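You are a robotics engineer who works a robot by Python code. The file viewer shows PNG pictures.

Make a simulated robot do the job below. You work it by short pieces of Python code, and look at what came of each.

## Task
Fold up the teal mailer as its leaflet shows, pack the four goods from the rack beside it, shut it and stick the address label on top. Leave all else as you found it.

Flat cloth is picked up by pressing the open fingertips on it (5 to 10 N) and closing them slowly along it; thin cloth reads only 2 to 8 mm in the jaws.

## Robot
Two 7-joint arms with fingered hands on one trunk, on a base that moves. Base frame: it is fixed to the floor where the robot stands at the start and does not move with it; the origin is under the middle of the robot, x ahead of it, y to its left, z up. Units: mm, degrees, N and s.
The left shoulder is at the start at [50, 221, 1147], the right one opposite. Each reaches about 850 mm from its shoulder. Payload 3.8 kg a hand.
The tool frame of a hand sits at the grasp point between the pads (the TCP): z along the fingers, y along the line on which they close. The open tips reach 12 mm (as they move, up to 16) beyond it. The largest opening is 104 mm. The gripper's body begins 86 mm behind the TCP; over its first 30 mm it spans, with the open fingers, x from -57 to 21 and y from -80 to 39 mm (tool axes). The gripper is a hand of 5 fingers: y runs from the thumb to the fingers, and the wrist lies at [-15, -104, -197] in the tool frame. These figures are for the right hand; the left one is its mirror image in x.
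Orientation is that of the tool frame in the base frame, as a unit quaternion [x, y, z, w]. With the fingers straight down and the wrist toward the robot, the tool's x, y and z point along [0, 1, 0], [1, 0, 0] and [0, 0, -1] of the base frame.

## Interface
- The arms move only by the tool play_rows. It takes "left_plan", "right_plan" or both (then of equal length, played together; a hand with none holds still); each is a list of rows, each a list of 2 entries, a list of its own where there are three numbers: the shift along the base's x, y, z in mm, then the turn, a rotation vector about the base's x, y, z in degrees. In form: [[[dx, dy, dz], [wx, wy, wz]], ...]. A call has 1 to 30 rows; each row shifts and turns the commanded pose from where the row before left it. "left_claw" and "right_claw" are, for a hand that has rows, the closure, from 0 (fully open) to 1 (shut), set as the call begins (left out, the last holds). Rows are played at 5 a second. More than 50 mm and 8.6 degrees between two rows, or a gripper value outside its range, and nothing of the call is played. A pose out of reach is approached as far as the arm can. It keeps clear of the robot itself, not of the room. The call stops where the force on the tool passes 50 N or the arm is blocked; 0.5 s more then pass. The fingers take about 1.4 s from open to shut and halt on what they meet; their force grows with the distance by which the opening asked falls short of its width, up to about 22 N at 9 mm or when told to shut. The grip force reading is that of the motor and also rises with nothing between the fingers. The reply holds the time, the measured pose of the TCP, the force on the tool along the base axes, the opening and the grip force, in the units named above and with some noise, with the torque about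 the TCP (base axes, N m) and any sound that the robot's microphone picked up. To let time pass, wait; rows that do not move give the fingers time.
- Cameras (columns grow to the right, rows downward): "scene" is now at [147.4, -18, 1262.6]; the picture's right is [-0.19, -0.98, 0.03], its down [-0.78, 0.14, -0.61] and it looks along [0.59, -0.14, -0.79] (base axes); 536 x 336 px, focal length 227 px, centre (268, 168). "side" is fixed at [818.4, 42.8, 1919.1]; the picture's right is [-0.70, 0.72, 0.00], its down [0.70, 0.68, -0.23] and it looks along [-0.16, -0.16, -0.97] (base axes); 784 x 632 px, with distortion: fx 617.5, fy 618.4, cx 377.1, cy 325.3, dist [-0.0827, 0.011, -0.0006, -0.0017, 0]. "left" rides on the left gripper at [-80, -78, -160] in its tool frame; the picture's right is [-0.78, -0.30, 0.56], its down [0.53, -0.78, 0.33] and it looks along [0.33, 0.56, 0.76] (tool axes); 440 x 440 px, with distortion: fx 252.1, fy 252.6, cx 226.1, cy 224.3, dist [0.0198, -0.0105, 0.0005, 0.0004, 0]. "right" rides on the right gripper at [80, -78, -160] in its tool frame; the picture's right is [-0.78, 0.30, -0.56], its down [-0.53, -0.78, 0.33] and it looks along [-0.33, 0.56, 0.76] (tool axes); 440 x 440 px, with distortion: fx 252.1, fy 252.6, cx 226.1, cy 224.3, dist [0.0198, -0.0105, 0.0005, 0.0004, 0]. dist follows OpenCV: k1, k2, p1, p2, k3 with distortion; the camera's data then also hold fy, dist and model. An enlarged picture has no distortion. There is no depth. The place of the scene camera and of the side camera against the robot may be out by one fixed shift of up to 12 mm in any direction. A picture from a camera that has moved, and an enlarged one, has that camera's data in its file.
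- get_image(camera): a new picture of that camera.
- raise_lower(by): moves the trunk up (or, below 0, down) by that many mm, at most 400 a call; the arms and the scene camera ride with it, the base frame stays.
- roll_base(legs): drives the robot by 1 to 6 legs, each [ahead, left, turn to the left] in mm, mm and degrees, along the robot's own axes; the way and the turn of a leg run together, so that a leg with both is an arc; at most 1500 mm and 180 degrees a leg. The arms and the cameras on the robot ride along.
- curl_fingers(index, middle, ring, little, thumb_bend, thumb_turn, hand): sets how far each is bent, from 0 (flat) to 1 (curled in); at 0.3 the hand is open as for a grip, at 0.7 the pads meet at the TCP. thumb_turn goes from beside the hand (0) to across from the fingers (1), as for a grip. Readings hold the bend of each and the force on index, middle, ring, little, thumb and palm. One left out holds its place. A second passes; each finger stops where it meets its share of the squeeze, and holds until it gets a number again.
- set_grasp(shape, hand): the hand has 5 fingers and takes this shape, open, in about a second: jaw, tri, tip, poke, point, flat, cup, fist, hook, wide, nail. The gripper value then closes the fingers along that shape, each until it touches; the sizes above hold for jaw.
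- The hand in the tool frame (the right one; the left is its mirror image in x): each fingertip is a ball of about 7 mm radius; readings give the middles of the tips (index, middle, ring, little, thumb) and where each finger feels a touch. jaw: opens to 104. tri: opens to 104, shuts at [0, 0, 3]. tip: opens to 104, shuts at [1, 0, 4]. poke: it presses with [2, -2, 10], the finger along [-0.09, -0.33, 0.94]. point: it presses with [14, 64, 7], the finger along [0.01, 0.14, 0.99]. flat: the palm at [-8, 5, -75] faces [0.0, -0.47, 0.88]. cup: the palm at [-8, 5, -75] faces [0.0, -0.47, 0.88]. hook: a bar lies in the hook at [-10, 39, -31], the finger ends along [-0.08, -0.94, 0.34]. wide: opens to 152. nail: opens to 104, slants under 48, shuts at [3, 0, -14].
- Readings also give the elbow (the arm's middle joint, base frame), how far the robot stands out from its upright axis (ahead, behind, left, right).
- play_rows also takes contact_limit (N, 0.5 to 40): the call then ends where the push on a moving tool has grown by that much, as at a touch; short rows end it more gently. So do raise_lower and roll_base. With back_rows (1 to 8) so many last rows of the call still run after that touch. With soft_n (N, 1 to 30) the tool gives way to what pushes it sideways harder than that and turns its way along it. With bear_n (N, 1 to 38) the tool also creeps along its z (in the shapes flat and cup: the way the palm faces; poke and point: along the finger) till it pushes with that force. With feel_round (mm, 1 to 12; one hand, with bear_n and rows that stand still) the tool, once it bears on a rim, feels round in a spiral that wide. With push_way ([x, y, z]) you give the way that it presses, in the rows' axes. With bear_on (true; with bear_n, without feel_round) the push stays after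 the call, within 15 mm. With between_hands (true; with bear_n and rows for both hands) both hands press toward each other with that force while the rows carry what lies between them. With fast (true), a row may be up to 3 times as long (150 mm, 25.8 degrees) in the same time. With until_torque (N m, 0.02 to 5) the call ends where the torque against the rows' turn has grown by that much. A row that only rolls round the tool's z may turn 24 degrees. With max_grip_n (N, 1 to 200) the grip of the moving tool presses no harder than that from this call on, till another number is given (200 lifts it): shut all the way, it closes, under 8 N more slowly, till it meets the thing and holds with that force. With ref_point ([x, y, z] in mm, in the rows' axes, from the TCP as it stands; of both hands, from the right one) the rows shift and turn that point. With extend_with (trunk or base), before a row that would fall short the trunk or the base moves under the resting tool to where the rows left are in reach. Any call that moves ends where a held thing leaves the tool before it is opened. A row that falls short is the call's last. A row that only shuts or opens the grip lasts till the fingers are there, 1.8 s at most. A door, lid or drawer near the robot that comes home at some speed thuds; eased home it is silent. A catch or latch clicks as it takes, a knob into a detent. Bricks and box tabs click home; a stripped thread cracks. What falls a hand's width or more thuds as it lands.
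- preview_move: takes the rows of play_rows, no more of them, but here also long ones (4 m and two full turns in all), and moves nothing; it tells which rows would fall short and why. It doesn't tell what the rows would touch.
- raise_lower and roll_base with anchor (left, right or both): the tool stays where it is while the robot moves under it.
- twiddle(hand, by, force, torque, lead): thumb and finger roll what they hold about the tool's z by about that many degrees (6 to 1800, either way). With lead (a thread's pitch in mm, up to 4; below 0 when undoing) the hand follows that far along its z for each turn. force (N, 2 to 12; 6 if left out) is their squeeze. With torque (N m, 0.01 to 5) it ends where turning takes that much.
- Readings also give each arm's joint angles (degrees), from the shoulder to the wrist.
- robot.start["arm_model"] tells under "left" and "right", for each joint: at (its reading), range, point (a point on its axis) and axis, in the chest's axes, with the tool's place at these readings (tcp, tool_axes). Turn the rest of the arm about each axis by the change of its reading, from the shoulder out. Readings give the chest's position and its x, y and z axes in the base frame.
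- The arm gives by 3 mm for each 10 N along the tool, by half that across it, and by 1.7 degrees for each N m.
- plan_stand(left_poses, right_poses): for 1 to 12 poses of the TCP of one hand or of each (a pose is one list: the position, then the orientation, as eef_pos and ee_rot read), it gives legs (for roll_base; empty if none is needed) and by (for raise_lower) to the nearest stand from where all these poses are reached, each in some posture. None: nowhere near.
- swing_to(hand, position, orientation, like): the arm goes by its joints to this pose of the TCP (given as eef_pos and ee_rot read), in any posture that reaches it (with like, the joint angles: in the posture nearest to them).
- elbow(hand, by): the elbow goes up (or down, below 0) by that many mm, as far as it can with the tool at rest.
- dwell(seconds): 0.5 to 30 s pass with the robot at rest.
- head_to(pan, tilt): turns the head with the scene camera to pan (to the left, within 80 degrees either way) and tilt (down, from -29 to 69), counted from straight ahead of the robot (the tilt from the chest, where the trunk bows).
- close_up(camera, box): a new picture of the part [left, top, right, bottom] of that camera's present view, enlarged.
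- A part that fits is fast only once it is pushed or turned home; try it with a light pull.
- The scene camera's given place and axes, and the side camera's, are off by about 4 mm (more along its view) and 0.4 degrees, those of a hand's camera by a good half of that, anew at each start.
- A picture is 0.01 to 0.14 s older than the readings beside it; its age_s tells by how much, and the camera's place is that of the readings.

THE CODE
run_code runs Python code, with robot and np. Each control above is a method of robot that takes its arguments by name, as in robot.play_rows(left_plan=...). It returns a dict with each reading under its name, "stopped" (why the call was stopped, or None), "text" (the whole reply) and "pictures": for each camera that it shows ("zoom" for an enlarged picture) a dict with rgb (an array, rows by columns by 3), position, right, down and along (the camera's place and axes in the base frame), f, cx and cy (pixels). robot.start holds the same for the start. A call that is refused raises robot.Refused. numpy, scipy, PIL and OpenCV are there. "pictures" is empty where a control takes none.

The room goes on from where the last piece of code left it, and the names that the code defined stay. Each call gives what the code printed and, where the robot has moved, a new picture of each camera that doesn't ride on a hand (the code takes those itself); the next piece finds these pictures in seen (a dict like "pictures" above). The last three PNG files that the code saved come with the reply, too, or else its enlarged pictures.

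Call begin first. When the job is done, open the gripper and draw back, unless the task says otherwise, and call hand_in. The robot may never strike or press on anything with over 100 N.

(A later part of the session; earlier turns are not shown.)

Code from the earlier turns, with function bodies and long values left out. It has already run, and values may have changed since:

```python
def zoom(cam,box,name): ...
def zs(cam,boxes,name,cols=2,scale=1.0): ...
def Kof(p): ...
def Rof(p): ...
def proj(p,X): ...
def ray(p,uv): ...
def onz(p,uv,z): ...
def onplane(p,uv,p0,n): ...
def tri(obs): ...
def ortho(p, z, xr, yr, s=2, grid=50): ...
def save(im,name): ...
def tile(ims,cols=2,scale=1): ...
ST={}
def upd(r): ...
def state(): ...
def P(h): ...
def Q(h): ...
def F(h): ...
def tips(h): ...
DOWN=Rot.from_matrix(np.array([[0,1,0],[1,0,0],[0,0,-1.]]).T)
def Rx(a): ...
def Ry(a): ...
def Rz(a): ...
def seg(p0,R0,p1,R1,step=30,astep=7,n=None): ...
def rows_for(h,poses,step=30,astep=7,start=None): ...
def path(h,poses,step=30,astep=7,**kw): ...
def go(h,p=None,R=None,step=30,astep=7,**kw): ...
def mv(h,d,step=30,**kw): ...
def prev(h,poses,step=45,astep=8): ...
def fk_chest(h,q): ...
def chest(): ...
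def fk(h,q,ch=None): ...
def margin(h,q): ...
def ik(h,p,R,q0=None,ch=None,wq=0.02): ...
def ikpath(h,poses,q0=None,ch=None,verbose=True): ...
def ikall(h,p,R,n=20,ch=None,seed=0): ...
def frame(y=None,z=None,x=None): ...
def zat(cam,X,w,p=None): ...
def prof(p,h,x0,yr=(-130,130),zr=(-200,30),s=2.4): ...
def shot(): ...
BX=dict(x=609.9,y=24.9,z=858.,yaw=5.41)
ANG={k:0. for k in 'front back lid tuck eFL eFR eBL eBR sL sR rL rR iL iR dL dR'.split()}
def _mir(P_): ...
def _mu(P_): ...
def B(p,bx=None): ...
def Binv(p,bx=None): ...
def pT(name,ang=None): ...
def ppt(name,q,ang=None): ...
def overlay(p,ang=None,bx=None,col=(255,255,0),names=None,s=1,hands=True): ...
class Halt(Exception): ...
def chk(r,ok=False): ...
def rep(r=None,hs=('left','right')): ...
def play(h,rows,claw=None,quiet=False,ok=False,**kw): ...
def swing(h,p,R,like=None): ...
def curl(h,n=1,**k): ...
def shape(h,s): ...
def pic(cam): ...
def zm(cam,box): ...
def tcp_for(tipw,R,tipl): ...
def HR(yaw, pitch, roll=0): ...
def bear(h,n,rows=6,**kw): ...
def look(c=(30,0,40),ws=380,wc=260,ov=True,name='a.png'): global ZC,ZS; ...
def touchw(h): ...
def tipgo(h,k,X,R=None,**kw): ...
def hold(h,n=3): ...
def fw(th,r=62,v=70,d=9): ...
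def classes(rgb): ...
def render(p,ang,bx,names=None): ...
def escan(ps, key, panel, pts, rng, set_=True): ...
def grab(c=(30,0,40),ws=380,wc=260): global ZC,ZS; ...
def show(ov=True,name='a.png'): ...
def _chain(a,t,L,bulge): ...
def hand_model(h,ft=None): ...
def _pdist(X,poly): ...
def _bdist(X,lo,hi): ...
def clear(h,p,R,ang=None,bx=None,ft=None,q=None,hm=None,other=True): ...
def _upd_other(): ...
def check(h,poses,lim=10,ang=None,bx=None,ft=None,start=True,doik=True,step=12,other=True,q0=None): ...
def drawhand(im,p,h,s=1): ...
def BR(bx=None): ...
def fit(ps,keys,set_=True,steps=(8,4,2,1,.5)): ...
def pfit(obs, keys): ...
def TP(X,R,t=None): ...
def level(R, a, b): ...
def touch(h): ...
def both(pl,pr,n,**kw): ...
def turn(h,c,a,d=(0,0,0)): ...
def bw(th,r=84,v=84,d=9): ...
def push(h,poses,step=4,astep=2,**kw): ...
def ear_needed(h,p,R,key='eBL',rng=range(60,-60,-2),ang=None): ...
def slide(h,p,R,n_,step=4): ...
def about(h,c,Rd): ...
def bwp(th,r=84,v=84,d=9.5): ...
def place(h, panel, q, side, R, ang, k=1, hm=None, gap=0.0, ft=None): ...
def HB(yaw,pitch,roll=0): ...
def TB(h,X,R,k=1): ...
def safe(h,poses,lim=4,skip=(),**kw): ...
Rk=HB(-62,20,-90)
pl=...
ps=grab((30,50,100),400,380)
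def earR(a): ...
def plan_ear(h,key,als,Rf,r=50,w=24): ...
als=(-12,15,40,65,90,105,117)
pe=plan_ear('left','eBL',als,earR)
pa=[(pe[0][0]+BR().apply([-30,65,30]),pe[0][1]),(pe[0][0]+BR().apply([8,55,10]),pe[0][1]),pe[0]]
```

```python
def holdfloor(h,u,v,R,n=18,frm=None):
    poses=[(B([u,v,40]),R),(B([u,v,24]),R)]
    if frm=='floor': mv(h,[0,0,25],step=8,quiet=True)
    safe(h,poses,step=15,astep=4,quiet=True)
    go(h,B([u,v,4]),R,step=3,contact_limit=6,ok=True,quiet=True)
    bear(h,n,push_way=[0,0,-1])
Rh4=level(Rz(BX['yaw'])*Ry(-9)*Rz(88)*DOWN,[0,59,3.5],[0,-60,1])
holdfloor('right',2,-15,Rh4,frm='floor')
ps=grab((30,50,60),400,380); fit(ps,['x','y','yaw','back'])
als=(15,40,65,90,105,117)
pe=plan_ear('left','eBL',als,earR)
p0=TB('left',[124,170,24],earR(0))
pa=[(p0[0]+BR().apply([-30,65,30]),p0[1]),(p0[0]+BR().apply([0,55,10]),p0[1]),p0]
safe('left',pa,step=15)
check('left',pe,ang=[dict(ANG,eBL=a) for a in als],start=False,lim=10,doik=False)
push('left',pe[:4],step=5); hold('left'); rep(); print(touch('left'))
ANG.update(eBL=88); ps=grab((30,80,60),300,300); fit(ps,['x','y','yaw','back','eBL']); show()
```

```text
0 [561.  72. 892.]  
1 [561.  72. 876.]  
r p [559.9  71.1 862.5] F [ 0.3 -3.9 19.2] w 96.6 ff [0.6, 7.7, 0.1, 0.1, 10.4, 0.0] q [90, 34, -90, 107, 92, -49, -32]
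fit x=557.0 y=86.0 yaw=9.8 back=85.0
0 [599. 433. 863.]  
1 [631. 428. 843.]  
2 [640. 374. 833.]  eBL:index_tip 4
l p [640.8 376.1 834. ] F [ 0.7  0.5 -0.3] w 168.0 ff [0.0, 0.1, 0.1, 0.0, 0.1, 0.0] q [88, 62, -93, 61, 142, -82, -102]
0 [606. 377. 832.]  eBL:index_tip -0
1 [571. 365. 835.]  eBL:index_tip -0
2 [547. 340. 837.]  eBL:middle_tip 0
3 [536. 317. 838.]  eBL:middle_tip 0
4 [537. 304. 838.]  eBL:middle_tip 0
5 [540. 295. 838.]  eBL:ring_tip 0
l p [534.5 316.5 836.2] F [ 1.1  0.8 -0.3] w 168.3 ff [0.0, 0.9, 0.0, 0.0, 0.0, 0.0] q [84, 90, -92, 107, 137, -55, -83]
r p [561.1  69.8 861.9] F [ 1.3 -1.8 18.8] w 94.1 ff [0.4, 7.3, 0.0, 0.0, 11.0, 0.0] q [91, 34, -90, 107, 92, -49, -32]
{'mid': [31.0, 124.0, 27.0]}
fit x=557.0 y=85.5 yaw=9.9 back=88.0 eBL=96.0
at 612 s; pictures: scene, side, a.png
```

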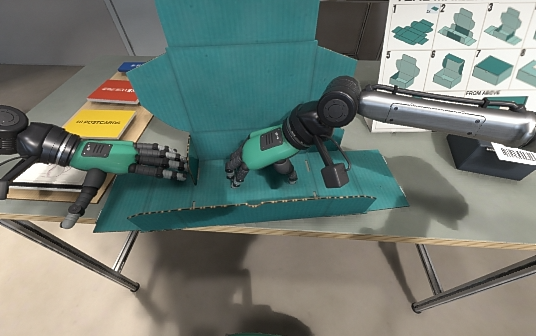

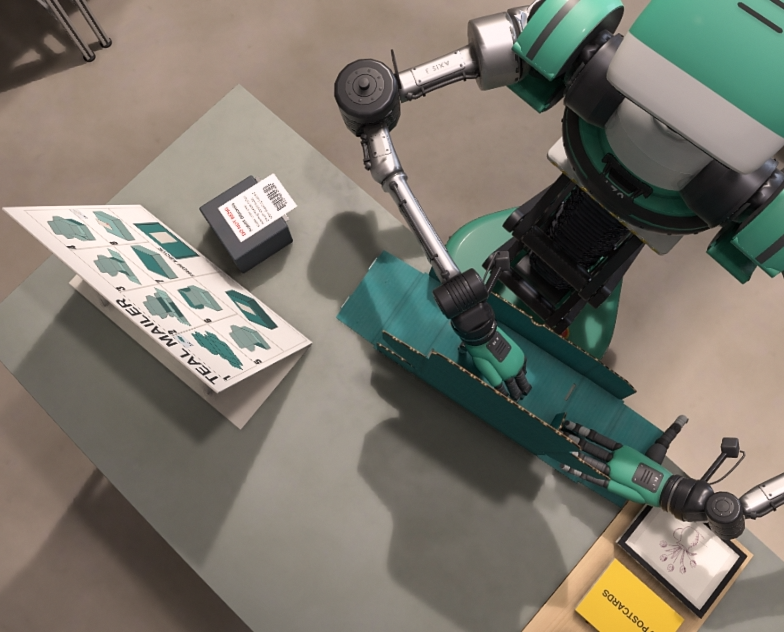

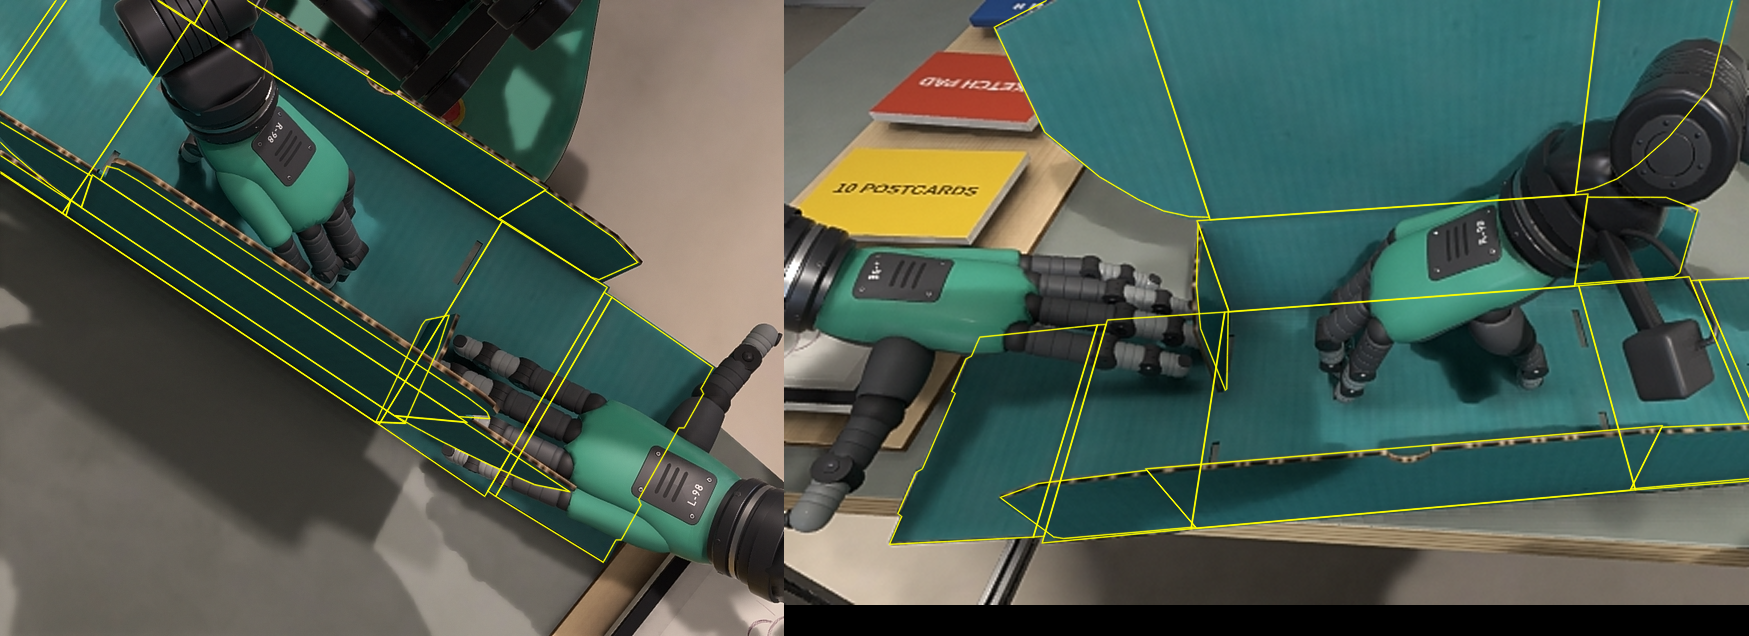

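```python
ANG.update(back=87)
pe=plan_ear('left','eBL',(105,120),earR)
push('left',pe,step=4); hold('left',8); rep(hs=('left',)); print(touch('left'))
push('left',[(pe[0][0],pe[0][1]),(pe[0][0]+BR().apply([-5,60,5]),pe[0][1])],step=6); hold('left',4)
ANG.update(eBL=92); ps=grab((30,80,60),300,300); fit(ps,['x','y','yaw','back'])
escan(ps,'eBL','eBL',[(157,176),(145,199.8),(88,199.8)],(70,115)); show()
```

```text
l p [539.3 294.9 838.1] F [-0.1  2.1  0.6] w 168.3 ff [0.0, 0.0, 2.1, 0.0, 0.0, 0.0] q [83, 88, -92, 110, 134, -52, -80]
{'ring': [61.0, 114.0, 32.0]}
fit x=557.0 y=86.0 yaw=9.9 back=87.5
eBL edge fit 87.5 per camera [86.5 88. ] [103.6 149.6]
at 623 s; pictures: scene, side, a.png
```

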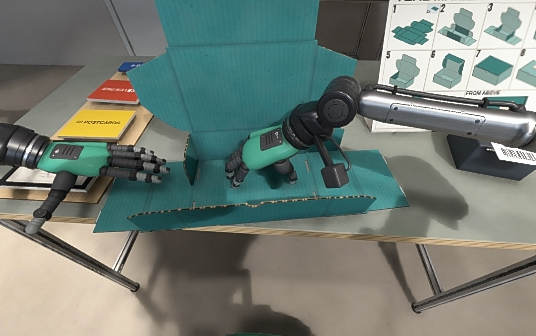

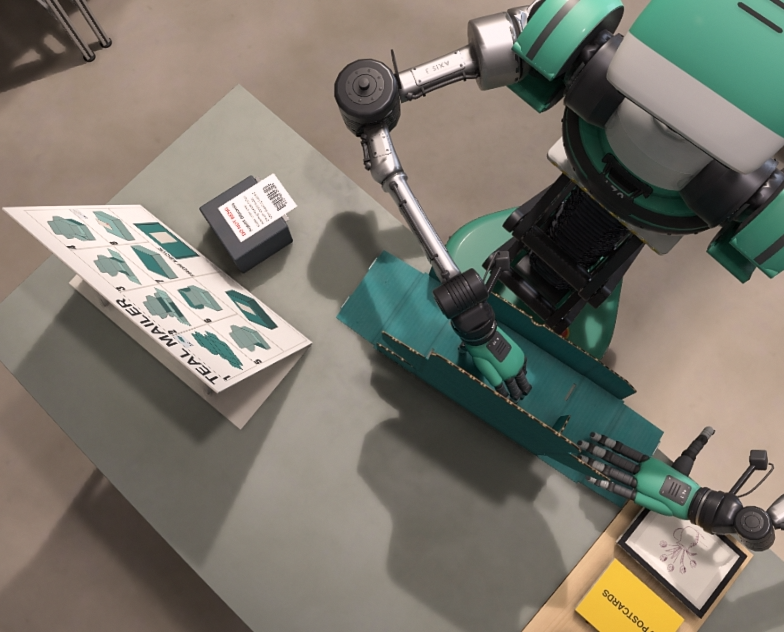

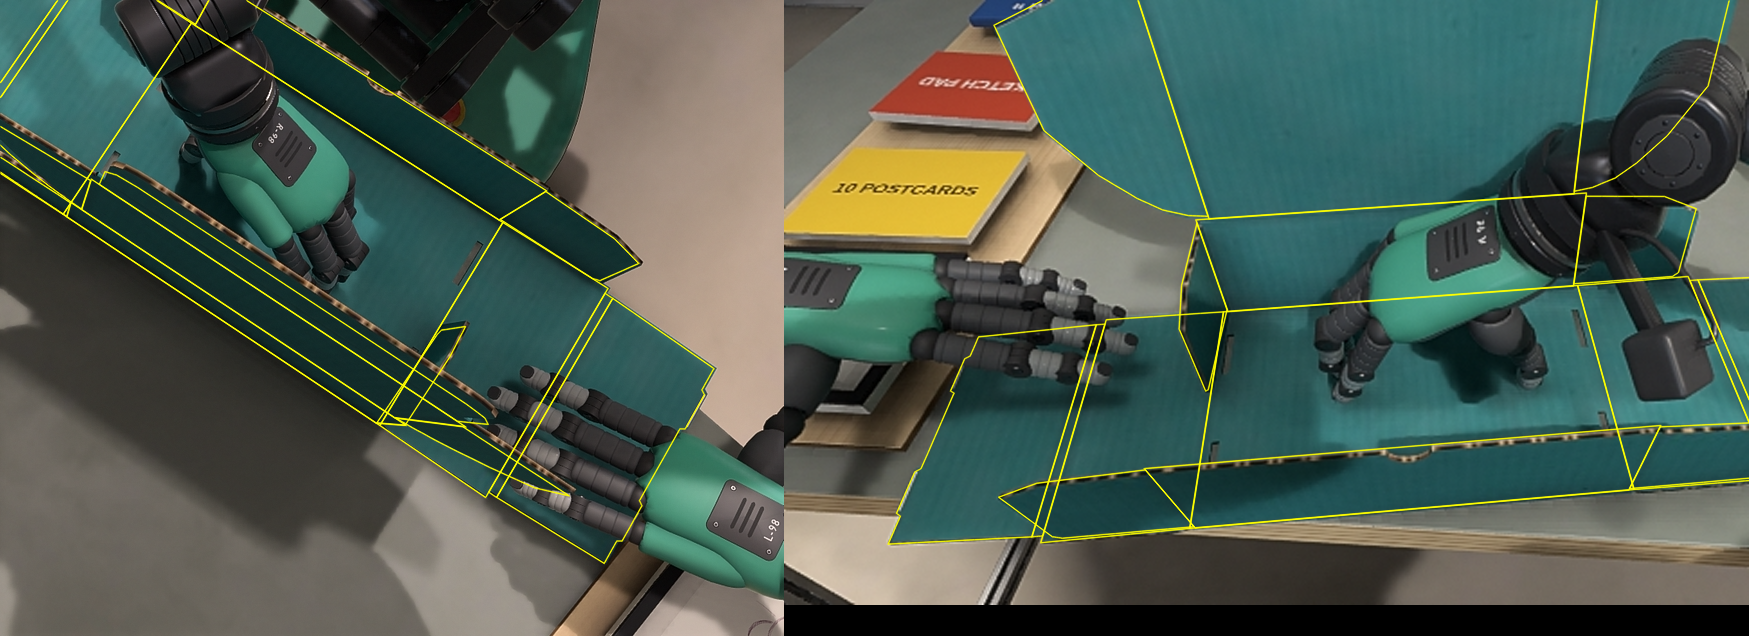

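```python
pe=plan_ear('left','eBL',(90,108,124),lambda a:HB(-80,28,0),r=60)
check('left',pe,ang=[dict(ANG,eBL=a) for a in (90,108,124)],start=False,lim=10,doik=False)
push('left',pe,step=5); hold('left',8); rep(hs=('left',)); print(touch('left'))
push('left',[pe[1],pe[0],(pe[0][0]+BR().apply([-5,50,5]),pe[0][1])],step=6); hold('left',4)
ps=grab((30,80,60),300,300); fit(ps,['x','y','yaw','back'])
escan(ps,'eBL','eBL',[(157,176),(145,199.8),(88,199.8)],(70,115)); escan(ps,'front','front',[(-163,-120),(-163,120)],(60,120)); show()
ths=(80,95,108,117)
pf=[place('left','front',(-82.5-62,70),-1,HB(-68,20,-90+(th-90)*0.8),dict(ANG,front=th)) for th in ths]
check('left',pf,ang=[dict(ANG,front=th) for th in ths],start=False)
pa=[TB('left',[-10,250,70],HB(-80,24,-20)),TB('left',[-120,250,75],HB(-78,22,-70)),TB('left',[-125,150,65],HB(-72,20,-95)),pf[0]]
check('left',pa)
```

```text
0 [514. 311. 837.]  eBL:middle_tip 0
1 [517. 292. 837.]  eBL:middle_tip -0
2 [524. 278. 837.]  eBL:ring_tip 0
l p [526.6 277.6 838.1] F [-0.1  1.2  0.6] w 168.4 ff [0.0, 0.1, 1.5, 0.0, 0.0, 0.1] q [79, 92, -89, 117, 130, -44, -72]
{'ring': [56.0, 104.0, 31.0]}
fit x=557.0 y=86.0 yaw=9.9 back=85.5
eBL edge fit 97.0 per camera [95.5 97.5] [104.6 146.2]
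front edge fit 84.5 per camera [84.5 62.5] [130.6 149.6]
0 [346. 142. 955.] q [97, 118, -125, 144, 152, -42, -3] err 22 marg 0 front:middle_tip 0
1 [356. 149. 942.] q [108, 120, -129, 144, 141, -44, -2] err 16 marg 0 front:middle_tip 0
2 [365. 155. 928.] q [114, 121, -132, 144, 133, -45, -3] err 11 marg 0 front:ring_tip 0 eFL:little2 7
3 [370. 160. 919.] q [115, 121, -133, 144, 129, -45, -7] err 9 marg 0 front:ring_tip 0 eFL:little2 3
0 [436. 404. 882.] q [80, 110, -90, 107, 149, -69, -78] err 0 marg 15 
1 [294. 346. 935.] q [90, 133, -103, 124, 150, -81, -33] err 0 marg 14 
2 [308. 225. 957.] q [89, 137, -112, 143, 151, -62, -8] err 0 marg 1 
3 [346. 142. 955.] q [110, 123, -134, 144, 142, -46, 6] err 22 marg 0 front:middle_tip 5
at 638 s; pictures: scene, side, a.png
```

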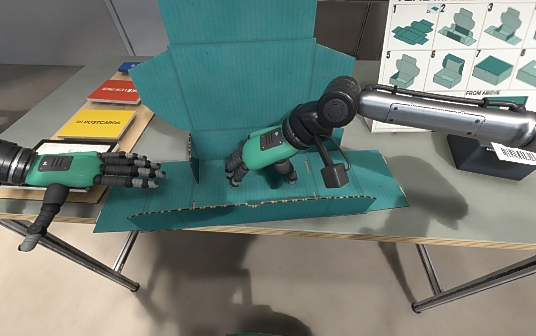

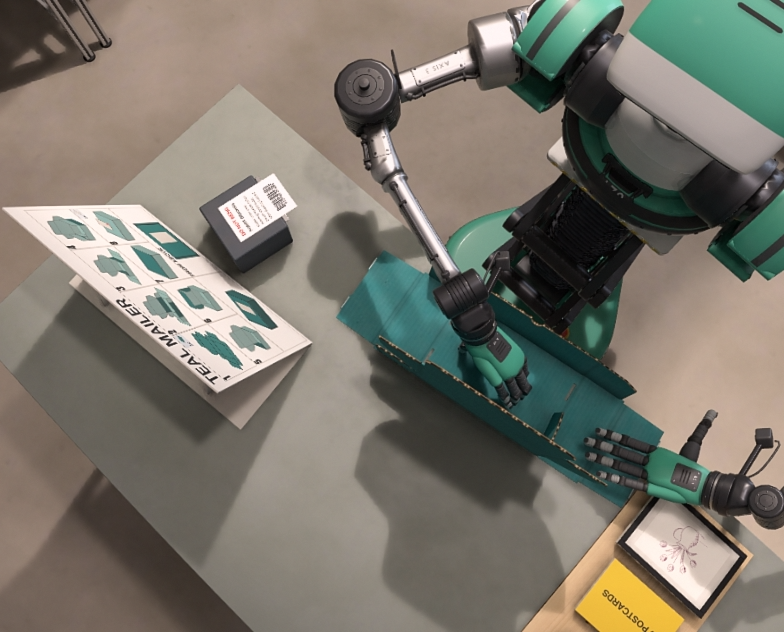

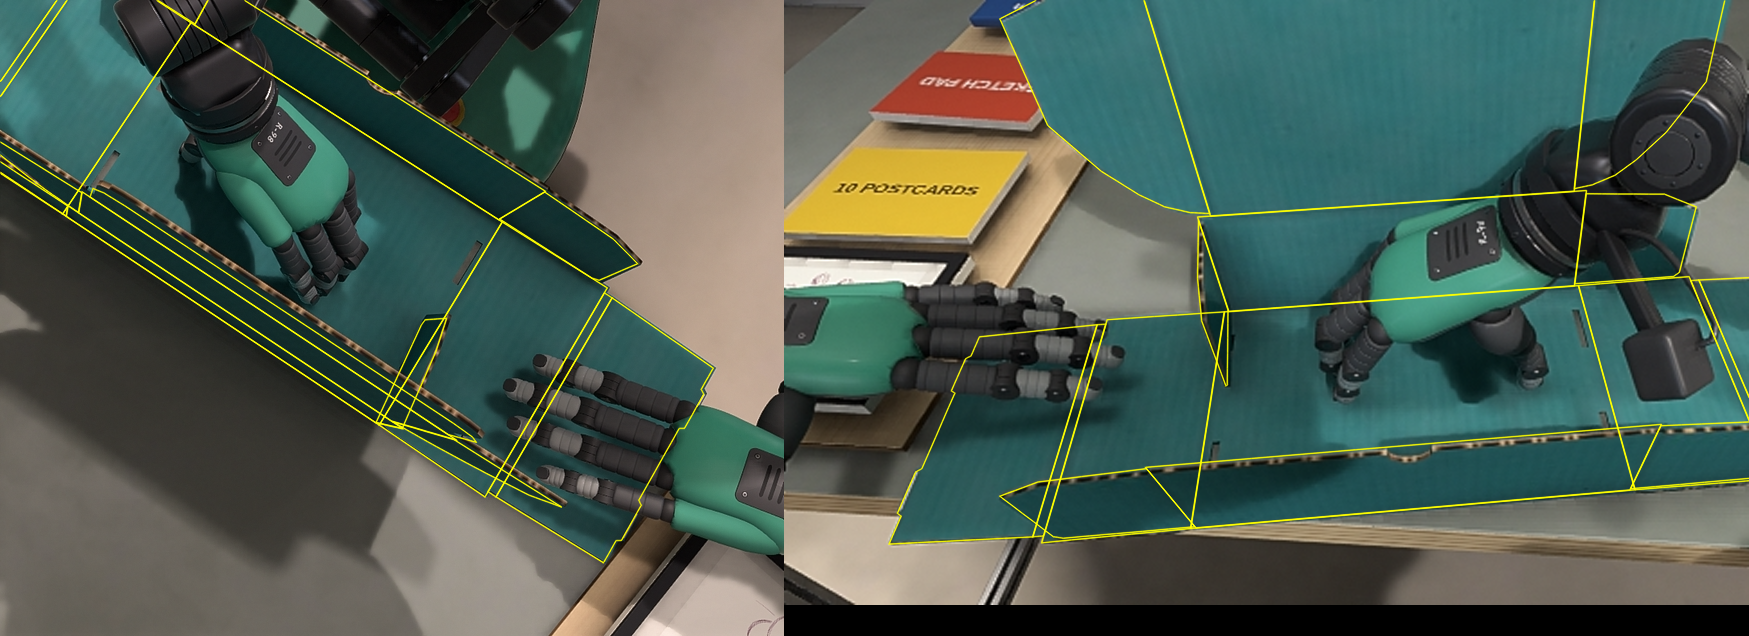

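```python
safe('left',[TB('left',[-10,260,90],HB(-80,24,-10))],step=20,quiet=True)
mv('right',[0,0,28],step=8,quiet=True)
r=upd(robot.roll_base(legs=[[-75,30,0]],anchor='both')); rep(r); print(ST['robot x, y, heading'],ST['chest position'])
holdfloor('right',4,-15,Rh4)
ps=grab((30,50,60),400,330); fit(ps,['x','y','yaw','back'])
pf=[place('left','front',(-82.5-62,70),-1,HB(-66,20,-90+(th-90)*0.8),dict(ANG,front=th)) for th in ths]
pa=[TB('left',[-120,250,75],HB(-78,22,-70)),TB('left',[-125,150,65],HB(-72,20,-95)),pf[0]]
check('left',pa); check('left',pf,ang=[dict(ANG,front=th) for th in ths],start=False); prev('left',pa+pf)
```

```text
0 [447. 421. 897.]  
l p [450.3 421.9 895.5] F [0.1 0.  0.7] w 168.4 ff [0.1, 0.1, 0.1, 0.0, 0.1, 0.0] q [80, 97, -82, 99, 146, -67, -78]
r p [561.2  72.2 880.8] F [ 0.  -0.1 -0.1] w 101.3 ff [0.0, 0.0, 0.0, 0.0, 0.1, 0.0] q [91, 33, -85, 92, 103, -56, -48]
[50.8, 51.4, 0.0] [69.3, 49.7, 1127.0]
0 [564.  72. 892.]  
1 [564.  72. 876.]  
r p [564.6  71.1 862.6] F [-0.3 -4.  18.7] w 93.6 ff [0.5, 9.2, 0.0, 0.1, 8.4, 0.1] q [87, 32, -85, 90, 100, -54, -50]
fit x=556.5 y=86.5 yaw=9.9 back=85.5
0 [293. 346. 935.] q [94, 119, -105, 121, 150, -72, -26] err 0 marg 13 
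1 [308. 225. 957.] q [100, 118, -117, 138, 149, -49, 3] err 0 marg 6 
2 [345. 139. 955.] q [103, 102, -125, 144, 149, -22, 10] err 2 marg 0 front:middle_tip 5
0 [345. 139. 955.] q [94, 101, -116, 144, 154, -21, 5] err 2 marg 0 front:middle_tip -0
1 [355. 146. 942.] q [94, 99, -114, 142, 147, -21, 3] err 0 marg 2 front:middle_tip -0
2 [365. 152. 928.] q [94, 97, -113, 140, 143, -22, -2] err 0 marg 4 front:ring_tip 0 eFL:little2 8
3 [370. 157. 918.] q [94, 96, -113, 139, 139, -22, -5] err 0 marg 5 front:ring_tip 0 eFL:little2 4
left hand would fall short: row 15 (row 15: joint 4 at its end (1 is at the shoulder); short by 20.0 mm and 2.0 degrees; another posture of the arm reaches the last pose; with extend_with the robot looks for a place from which the rows are in reach)
left fingertips at the last pose, as now bent (base frame): [[465.0, 140.0, 936.0], [477.0, 144.0, 915.0], [474.0, 161.0, 898.0], [458.0, 188.0, 887.0], [339.0, 196.0, 1058.0]]
at 652 s; pictures: scene, side, 696_zoom.png, 698_zoom.png
```

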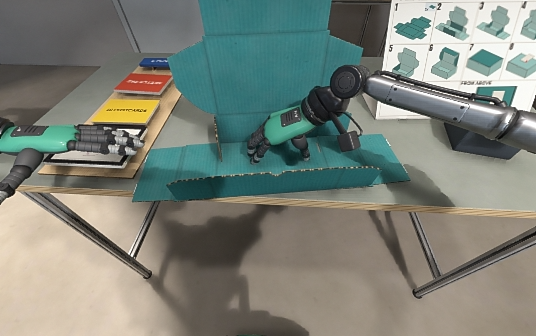

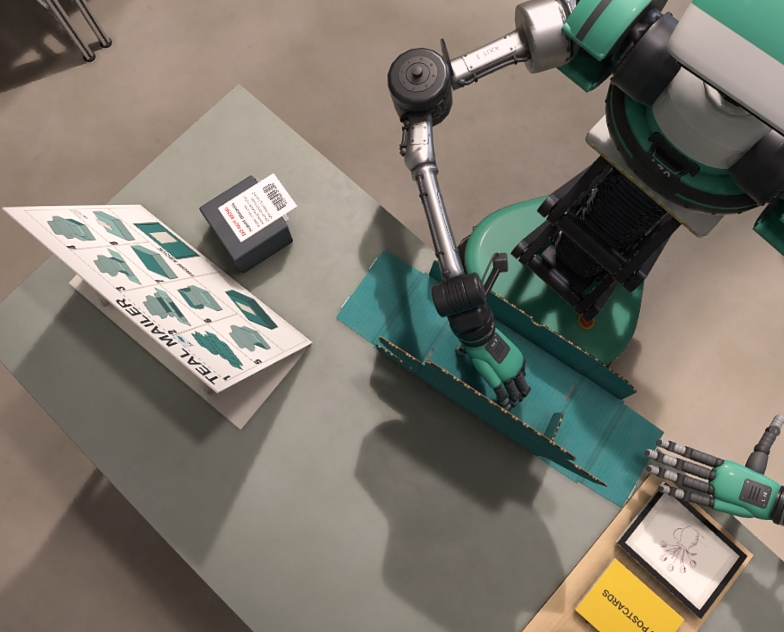

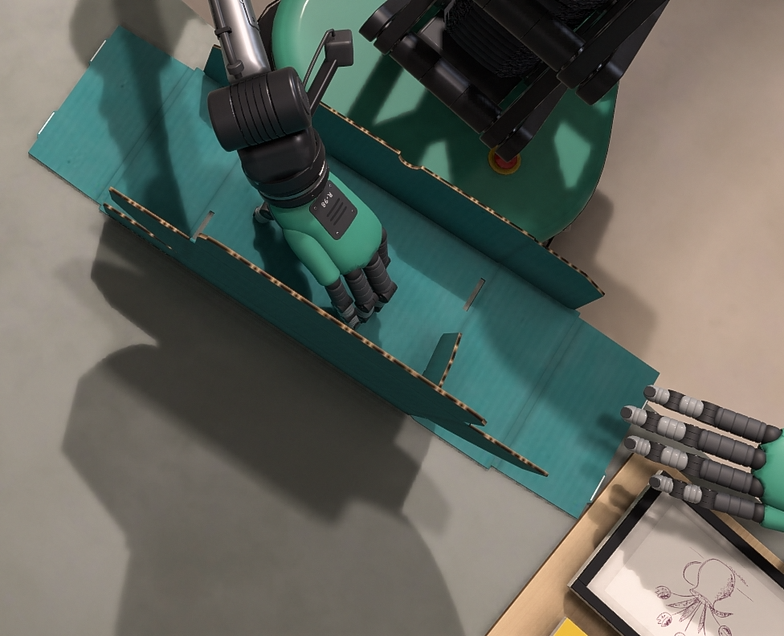

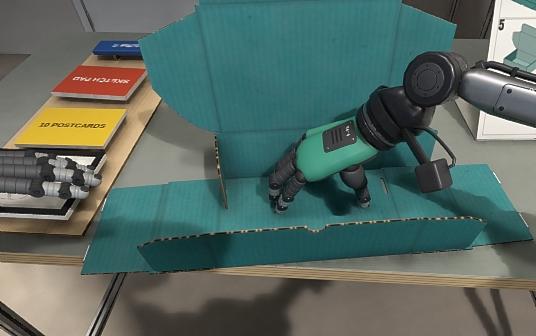

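```python
pf=[place('left','front',(-82.5-60,92),-1,HB(-70,8,-90+(th-90)*1.0),dict(ANG,front=th)) for th in ths]
pa=[TB('left',[-120,250,75],HB(-78,14,-70)),TB('left',[-120,160,62],HB(-72,8,-98)),pf[0]]
check('left',pa); check('left',pf,ang=[dict(ANG,front=th) for th in ths],start=False); prev('left',pa+pf)
```

```text
0 [293. 347. 925.] q [110, 120, -121, 117, 150, -76, -30] err 0 marg 12 
1 [309. 242. 945.] q [118, 122, -139, 130, 154, -58, -7] err 0 marg 8 
2 [339. 175. 944.] q [120, 108, -147, 135, 164, -38, -14] err 2 marg 0 front:middle_tip 5
0 [339. 175. 944.] q [120, 108, -147, 135, 164, -38, -14] err 2 marg 0 front:index_tip -0 eFL:index2 8
1 [350. 178. 925.] q [121, 104, -147, 132, 164, -36, -27] err 2 marg 0 front:middle_tip 0 eFL:ring2 3
2 [356. 183. 908.] q [121, 102, -147, 131, 164, -35, -39] err 1 marg 0 front:ring2 0 eFL:little2 1
3 [364. 187. 896.] q [122, 100, -147, 130, 164, -34, -47] err 0 marg 0 front:ring_tip -0 eFL:little_tip -5
left hand would fall short: row 14 (row 14: joint 3, 5 at its end (1 is at the shoulder); short by 5.0 mm and 0.0 degrees; another posture of the arm reaches the last pose; with extend_with the robot looks for a place from which the rows are in reach)
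left fingertips at the last pose, as now bent (base frame): [[452.0, 165.0, 934.0], [468.0, 165.0, 915.0], [470.0, 180.0, 897.0], [459.0, 206.0, 879.0], [313.0, 247.0, 1022.0]]
at 654 s; pictures: scene, side
```

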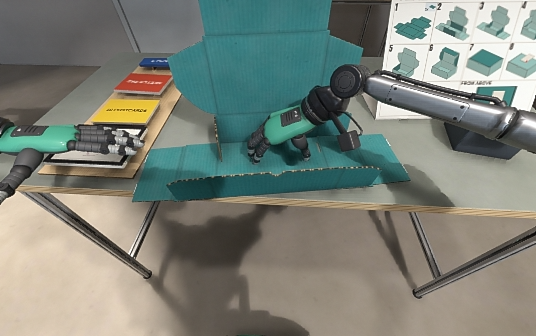

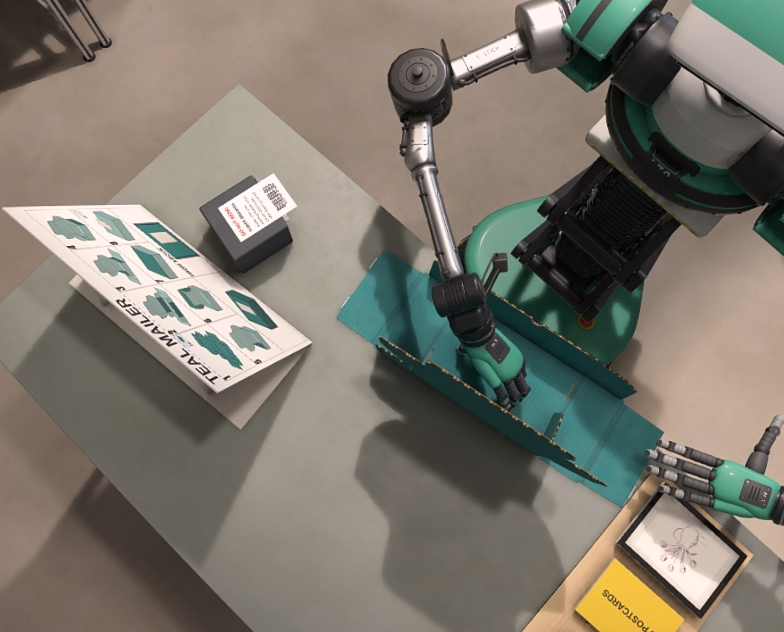

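```python
r=upd(robot.elbow(hand='left',by=-110)); rep(r,('left',)); print(ST['left_elbow'])
pf=[place('left','front',(-82.5-60,84),-1,HB(-67,13,-90+(th-90)*0.8),dict(ANG,front=th)) for th in ths]
pa=[TB('left',[-120,250,75],HB(-78,16,-70)),TB('left',[-118,160,62],HB(-72,13,-98)),pf[0]]
check('left',pa); check('left',pf,ang=[dict(ANG,front=th) for th in ths],start=False); prev('left',pa+pf)
```

```text
> left hand out of reach, approached as far as the arm can: row 1
l p [449.7 421.7 895.7] F [-0.7  0.6  1.1] w 168.5 ff [0.1, 0.0, 0.0, 0.0, 0.0, 0.0] q [145, 100, -141, 99, 135, -72, -71]
[95.7, 559.2, 1085.4]
0 [293. 347. 928.] q [120, 125, -124, 119, 143, -79, -22] err 0 marg 14 
1 [312. 240. 951.] q [115, 122, -133, 133, 150, -56, 0] err 0 marg 11 
2 [340. 159. 946.] q [116, 108, -141, 140, 157, -30, -6] err 0 marg 4 front:middle_tip 5
0 [340. 159. 946.] q [116, 108, -141, 140, 157, -30, -6] err 0 marg 4 front:middle_tip 0
1 [351. 164. 932.] q [115, 104, -139, 138, 157, -29, -15] err 0 marg 6 front:middle_tip 0 eFL:ring2 8
2 [360. 169. 918.] q [114, 101, -138, 136, 157, -28, -24] err 0 marg 7 front:ring_tip -0 eFL:little_tip 5
3 [365. 172. 908.] q [113, 100, -136, 135, 156, -27, -29] err 0 marg 8 front:ring_tip -0 eFL:little_tip -1
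every row is in reach
left fingertips at the last pose, as now bent (base frame): [[459.0, 156.0, 935.0], [473.0, 157.0, 914.0], [471.0, 173.0, 896.0], [457.0, 199.0, 880.0], [327.0, 226.0, 1041.0]]
at 659 s; pictures: scene, side
```

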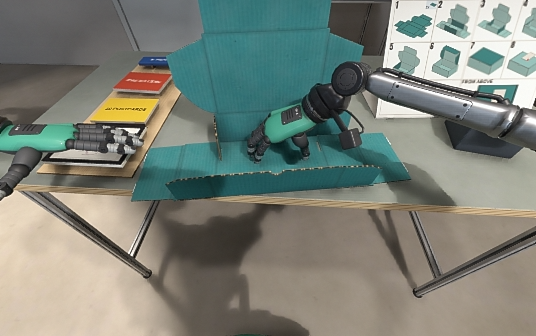

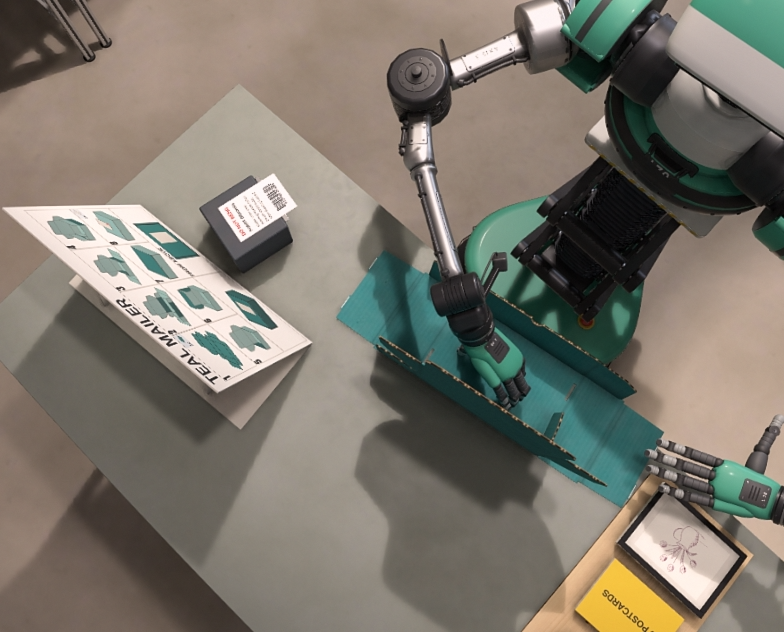

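```python
r=upd(robot.elbow(hand='left',by=40)); rep(r,('left',))
safe('left',[TB('left',[110,270,110],HB(-85,20,-10))],step=20)
r=upd(robot.elbow(hand='left',by=-90)); rep(r,('left',)); print(ST['left_elbow'])
pa=[TB('left',[-10,270,90],HB(-80,20,-20))]+pa
prev('left',pa+pf)
```

```text
l p [448.8 421.1 897. ] F [ 1.2  0.3 -2. ] w 168.5 ff [0.0, 0.0, 0.1, 0.0, 0.1, 0.0] q [121, 96, -123, 98, 141, -68, -76]
0 [571. 453. 910.]  
l p [570.7 453.2 910.8] F [-0.5 -0.8 -0.5] w 168.5 ff [0.0, 0.0, 0.0, 0.0, 0.0, 0.1] q [94, 65, -101, 53, 156, -83, -90]
l p [570.7 453.1 910.9] F [-0.2  0.3 -0.9] w 168.5 ff [0.0, 0.1, 0.0, 0.1, 0.0, 0.0] q [56, 55, -27, 53, 115, -96, -76]
[251.1, 504.3, 1038.3]
every row is in reach
left fingertips at the last pose, as now bent (base frame): [[460.0, 156.0, 933.0], [473.0, 157.0, 913.0], [472.0, 173.0, 894.0], [458.0, 199.0, 879.0], [328.0, 226.0, 1040.0]]
at 667 s; pictures: scene, side
```

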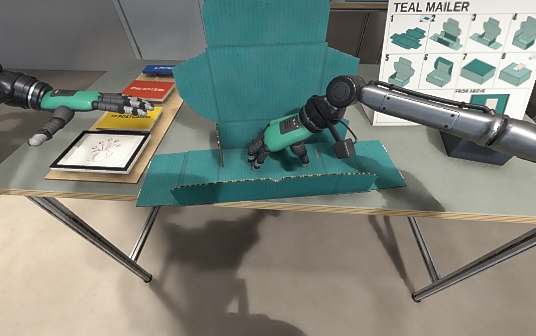

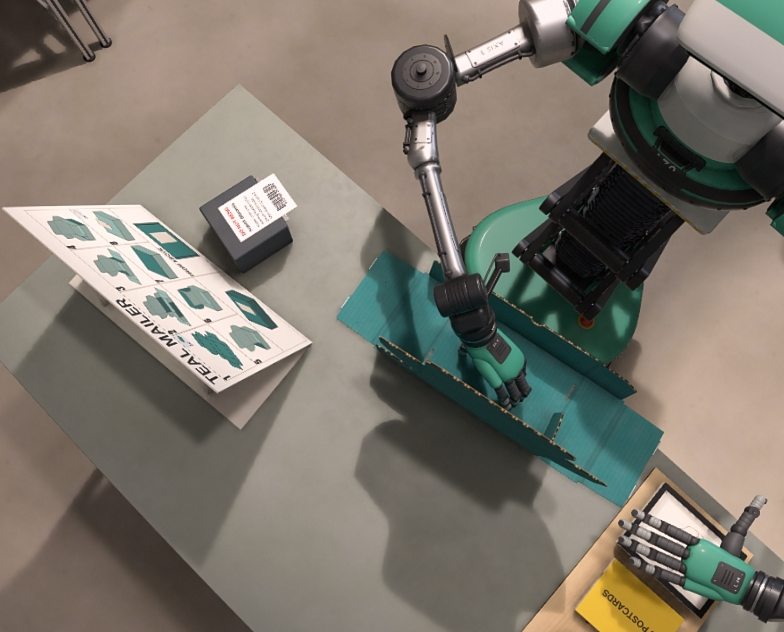

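```python
safe('left',pa,step=20)
push('left',pf[1:],step=4); hold('left',8); rep(); print(touch('left'))
ps=grab((0,50,60),400,330); escan(ps,'front','front',[(-163,-120),(-163,120)],(100,130),set_=False)
push('left',[pf[2],pf[1],pf[0],pa[-2]],step=5); hold('left',4)
ps=grab((0,50,60),400,330); fit(ps,['x','y','yaw','back']); escan(ps,'front','front',[(-163,-120),(-163,120)],(70,110)); fit(ps,['eFL','eFR'],set_=False); show()
```

```text
0 [433. 422. 895.]  
1 [293. 347. 928.]  
2 [312. 240. 951.]  
3 [340. 159. 946.]  front:middle_tip 5
l p [339.7 159.4 944. ] F [-0.7 -0.1 -0.4] w 168.5 ff [0.0, 0.0, 0.0, 0.0, 0.0, 0.0] q [112, 104, -142, 138, 165, -28, -15]
l p [364.1 171.7 909.1] F [-4.1 -1.5 -0.3] w 168.5 ff [0.0, 0.1, 2.4, 2.0, 0.0, 0.0] q [117, 97, -144, 133, 162, -26, -36]
r p [564.6  74.  863.7] F [-0.4  1.5 17.9] w 91.7 ff [7.5, 0.1, 0.0, 0.0, 9.5, 0.0] q [85, 31, -86, 88, 100, -53, -51]
{'ring': [-70.0, 94.0, 39.0], 'lit': [-75.0, 124.0, 22.0]}
front edge fit 110.5 per camera [110.5 112.5] [132.5 126.5]
fit x=557.0 y=86.5 yaw=9.8 back=86.0
front edge fit 87.0 per camera [87.  85.5] [142.  143.3]
fit eFL=-0.5 eFR=1.0
at 692 s; pictures: scene, side, a.png
```

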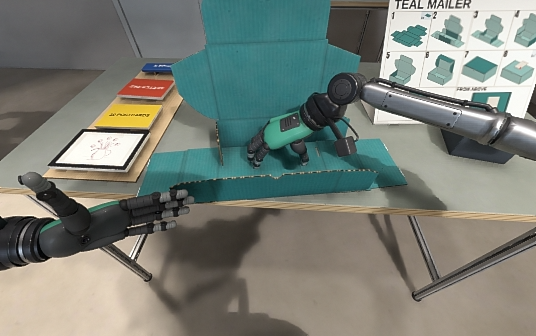

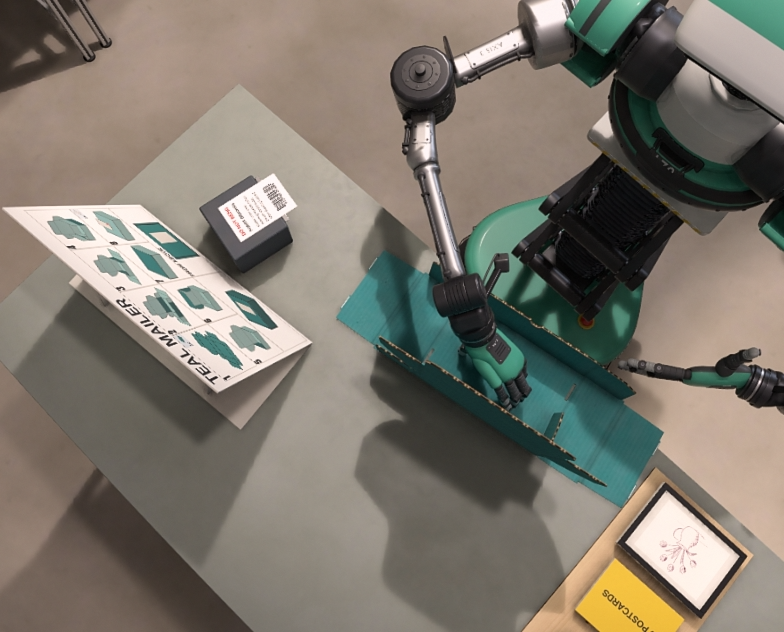

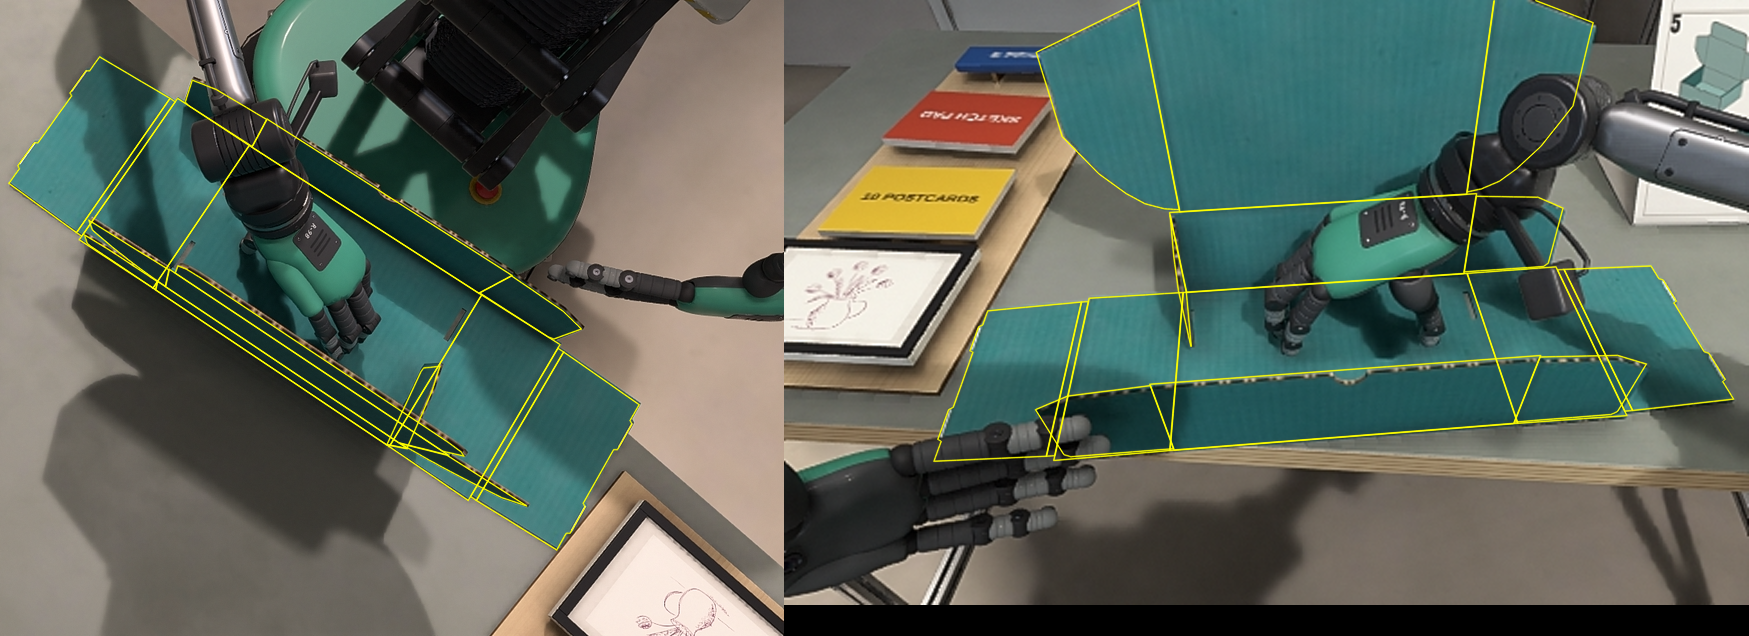

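```python
als=(-6,20,45,70,95,112,124)
def earF(a): return HB(-52-max(a,0)*0.38,28,0)
pe=plan_ear('left','eFL',als,earF,r=48,w=25)
pe=[place('left','eFL',(-82.5-25,123.7+(30 if a<30 else 42 if a<60 else 56)),-1,earF(a),dict(ANG,eFL=a)) for a in als]
check('left',pe,ang=[dict(ANG,eFL=a) for a in als],start=False,lim=10)
for p,R in pe: print(Binv(p+R.apply(ST['left_fingertips']))[:4].round().tolist())
pa=[TB('left',[-135,190,60],HB(-65,20,-50)),(pe[0][0]+BR().apply([-20,10,5]),pe[0][1]),pe[0]]
check('left',pa); prev('left',pa+pe)
```

```text
0 [338. 274. 834.] q [107, 120, -132, 144, 87, -27, -34] err 14 marg 0 eFL:little_tip 0
1 [370. 295. 836.] q [111, 116, -130, 140, 95, -32, -41] err 0 marg 4 eFL:ring_tip -0
2 [409. 314. 837.] q [118, 106, -132, 127, 113, -39, -58] err 0 marg 15 eFL:ring_tip 0
3 [451. 318. 838.] q [119, 91, -132, 115, 131, -42, -74] err 0 marg 15 eFL:middle_tip -0
4 [477. 303. 839.] q [114, 79, -129, 106, 142, -47, -85] err 0 marg 18 eFL:middle_tip 0
5 [490. 289. 839.] q [112, 72, -127, 101, 146, -50, -90] err 0 marg 18 eBL:ring_tip 7 eFL:middle_tip 0
6 [496. 279. 839.] q [110, 68, -126, 97, 148, -53, -93] err 0 marg 16 eBL:little_tip 1 eFL:middle_tip -0
[[-139.0, 146.0, 25.0], [-114.0, 151.0, 23.0], [-102.0, 171.0, 27.0], [-100.0, 204.0, 32.0]]
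[[-114.0, 156.0, 26.0], [-89.0, 157.0, 25.0], [-74.0, 176.0, 28.0], [-68.0, 208.0, 34.0]]
[[-86.0, 164.0, 28.0], [-61.0, 160.0, 26.0], [-44.0, 177.0, 29.0], [-32.0, 207.0, 35.0]]
[[-59.0, 159.0, 29.0], [-34.0, 151.0, 28.0], [-15.0, 165.0, 31.0], [2.0, 193.0, 37.0]]
[[-50.0, 139.0, 30.0], [-27.0, 128.0, 28.0], [-6.0, 138.0, 31.0], [15.0, 163.0, 37.0]]
[[-50.0, 125.0, 29.0], [-29.0, 111.0, 28.0], [-6.0, 119.0, 31.0], [18.0, 141.0, 37.0]]
[[-53.0, 115.0, 29.0], [-32.0, 100.0, 28.0], [-9.0, 105.0, 31.0], [16.0, 126.0, 37.0]]
0 [288. 276. 893.] q [103, 129, -123, 139, 133, -50, -34] err 0 marg 5 
1 [316. 280. 839.] q [109, 129, -133, 144, 96, -33, -47] err 20 marg 0 
2 [338. 274. 834.] q [108, 121, -133, 144, 87, -28, -34] err 14 marg 0 eFL:little_tip 7
left hand would fall short: row 9, 10, 11, 12 (row 9: joint 4 at its end (1 is at the shoulder); short by 3.0 mm and 3.0 degrees; another posture of the arm reaches the last pose; with extend_with the robot looks for a place from which the rows are in reach)
left fingertips at the last pose, as now bent (base frame): [[486.0, 190.0, 881.0], [509.0, 179.0, 880.0], [530.0, 188.0, 883.0], [552.0, 213.0, 889.0], [388.0, 341.0, 916.0]]
at 694 s; pictures: scene, side
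```

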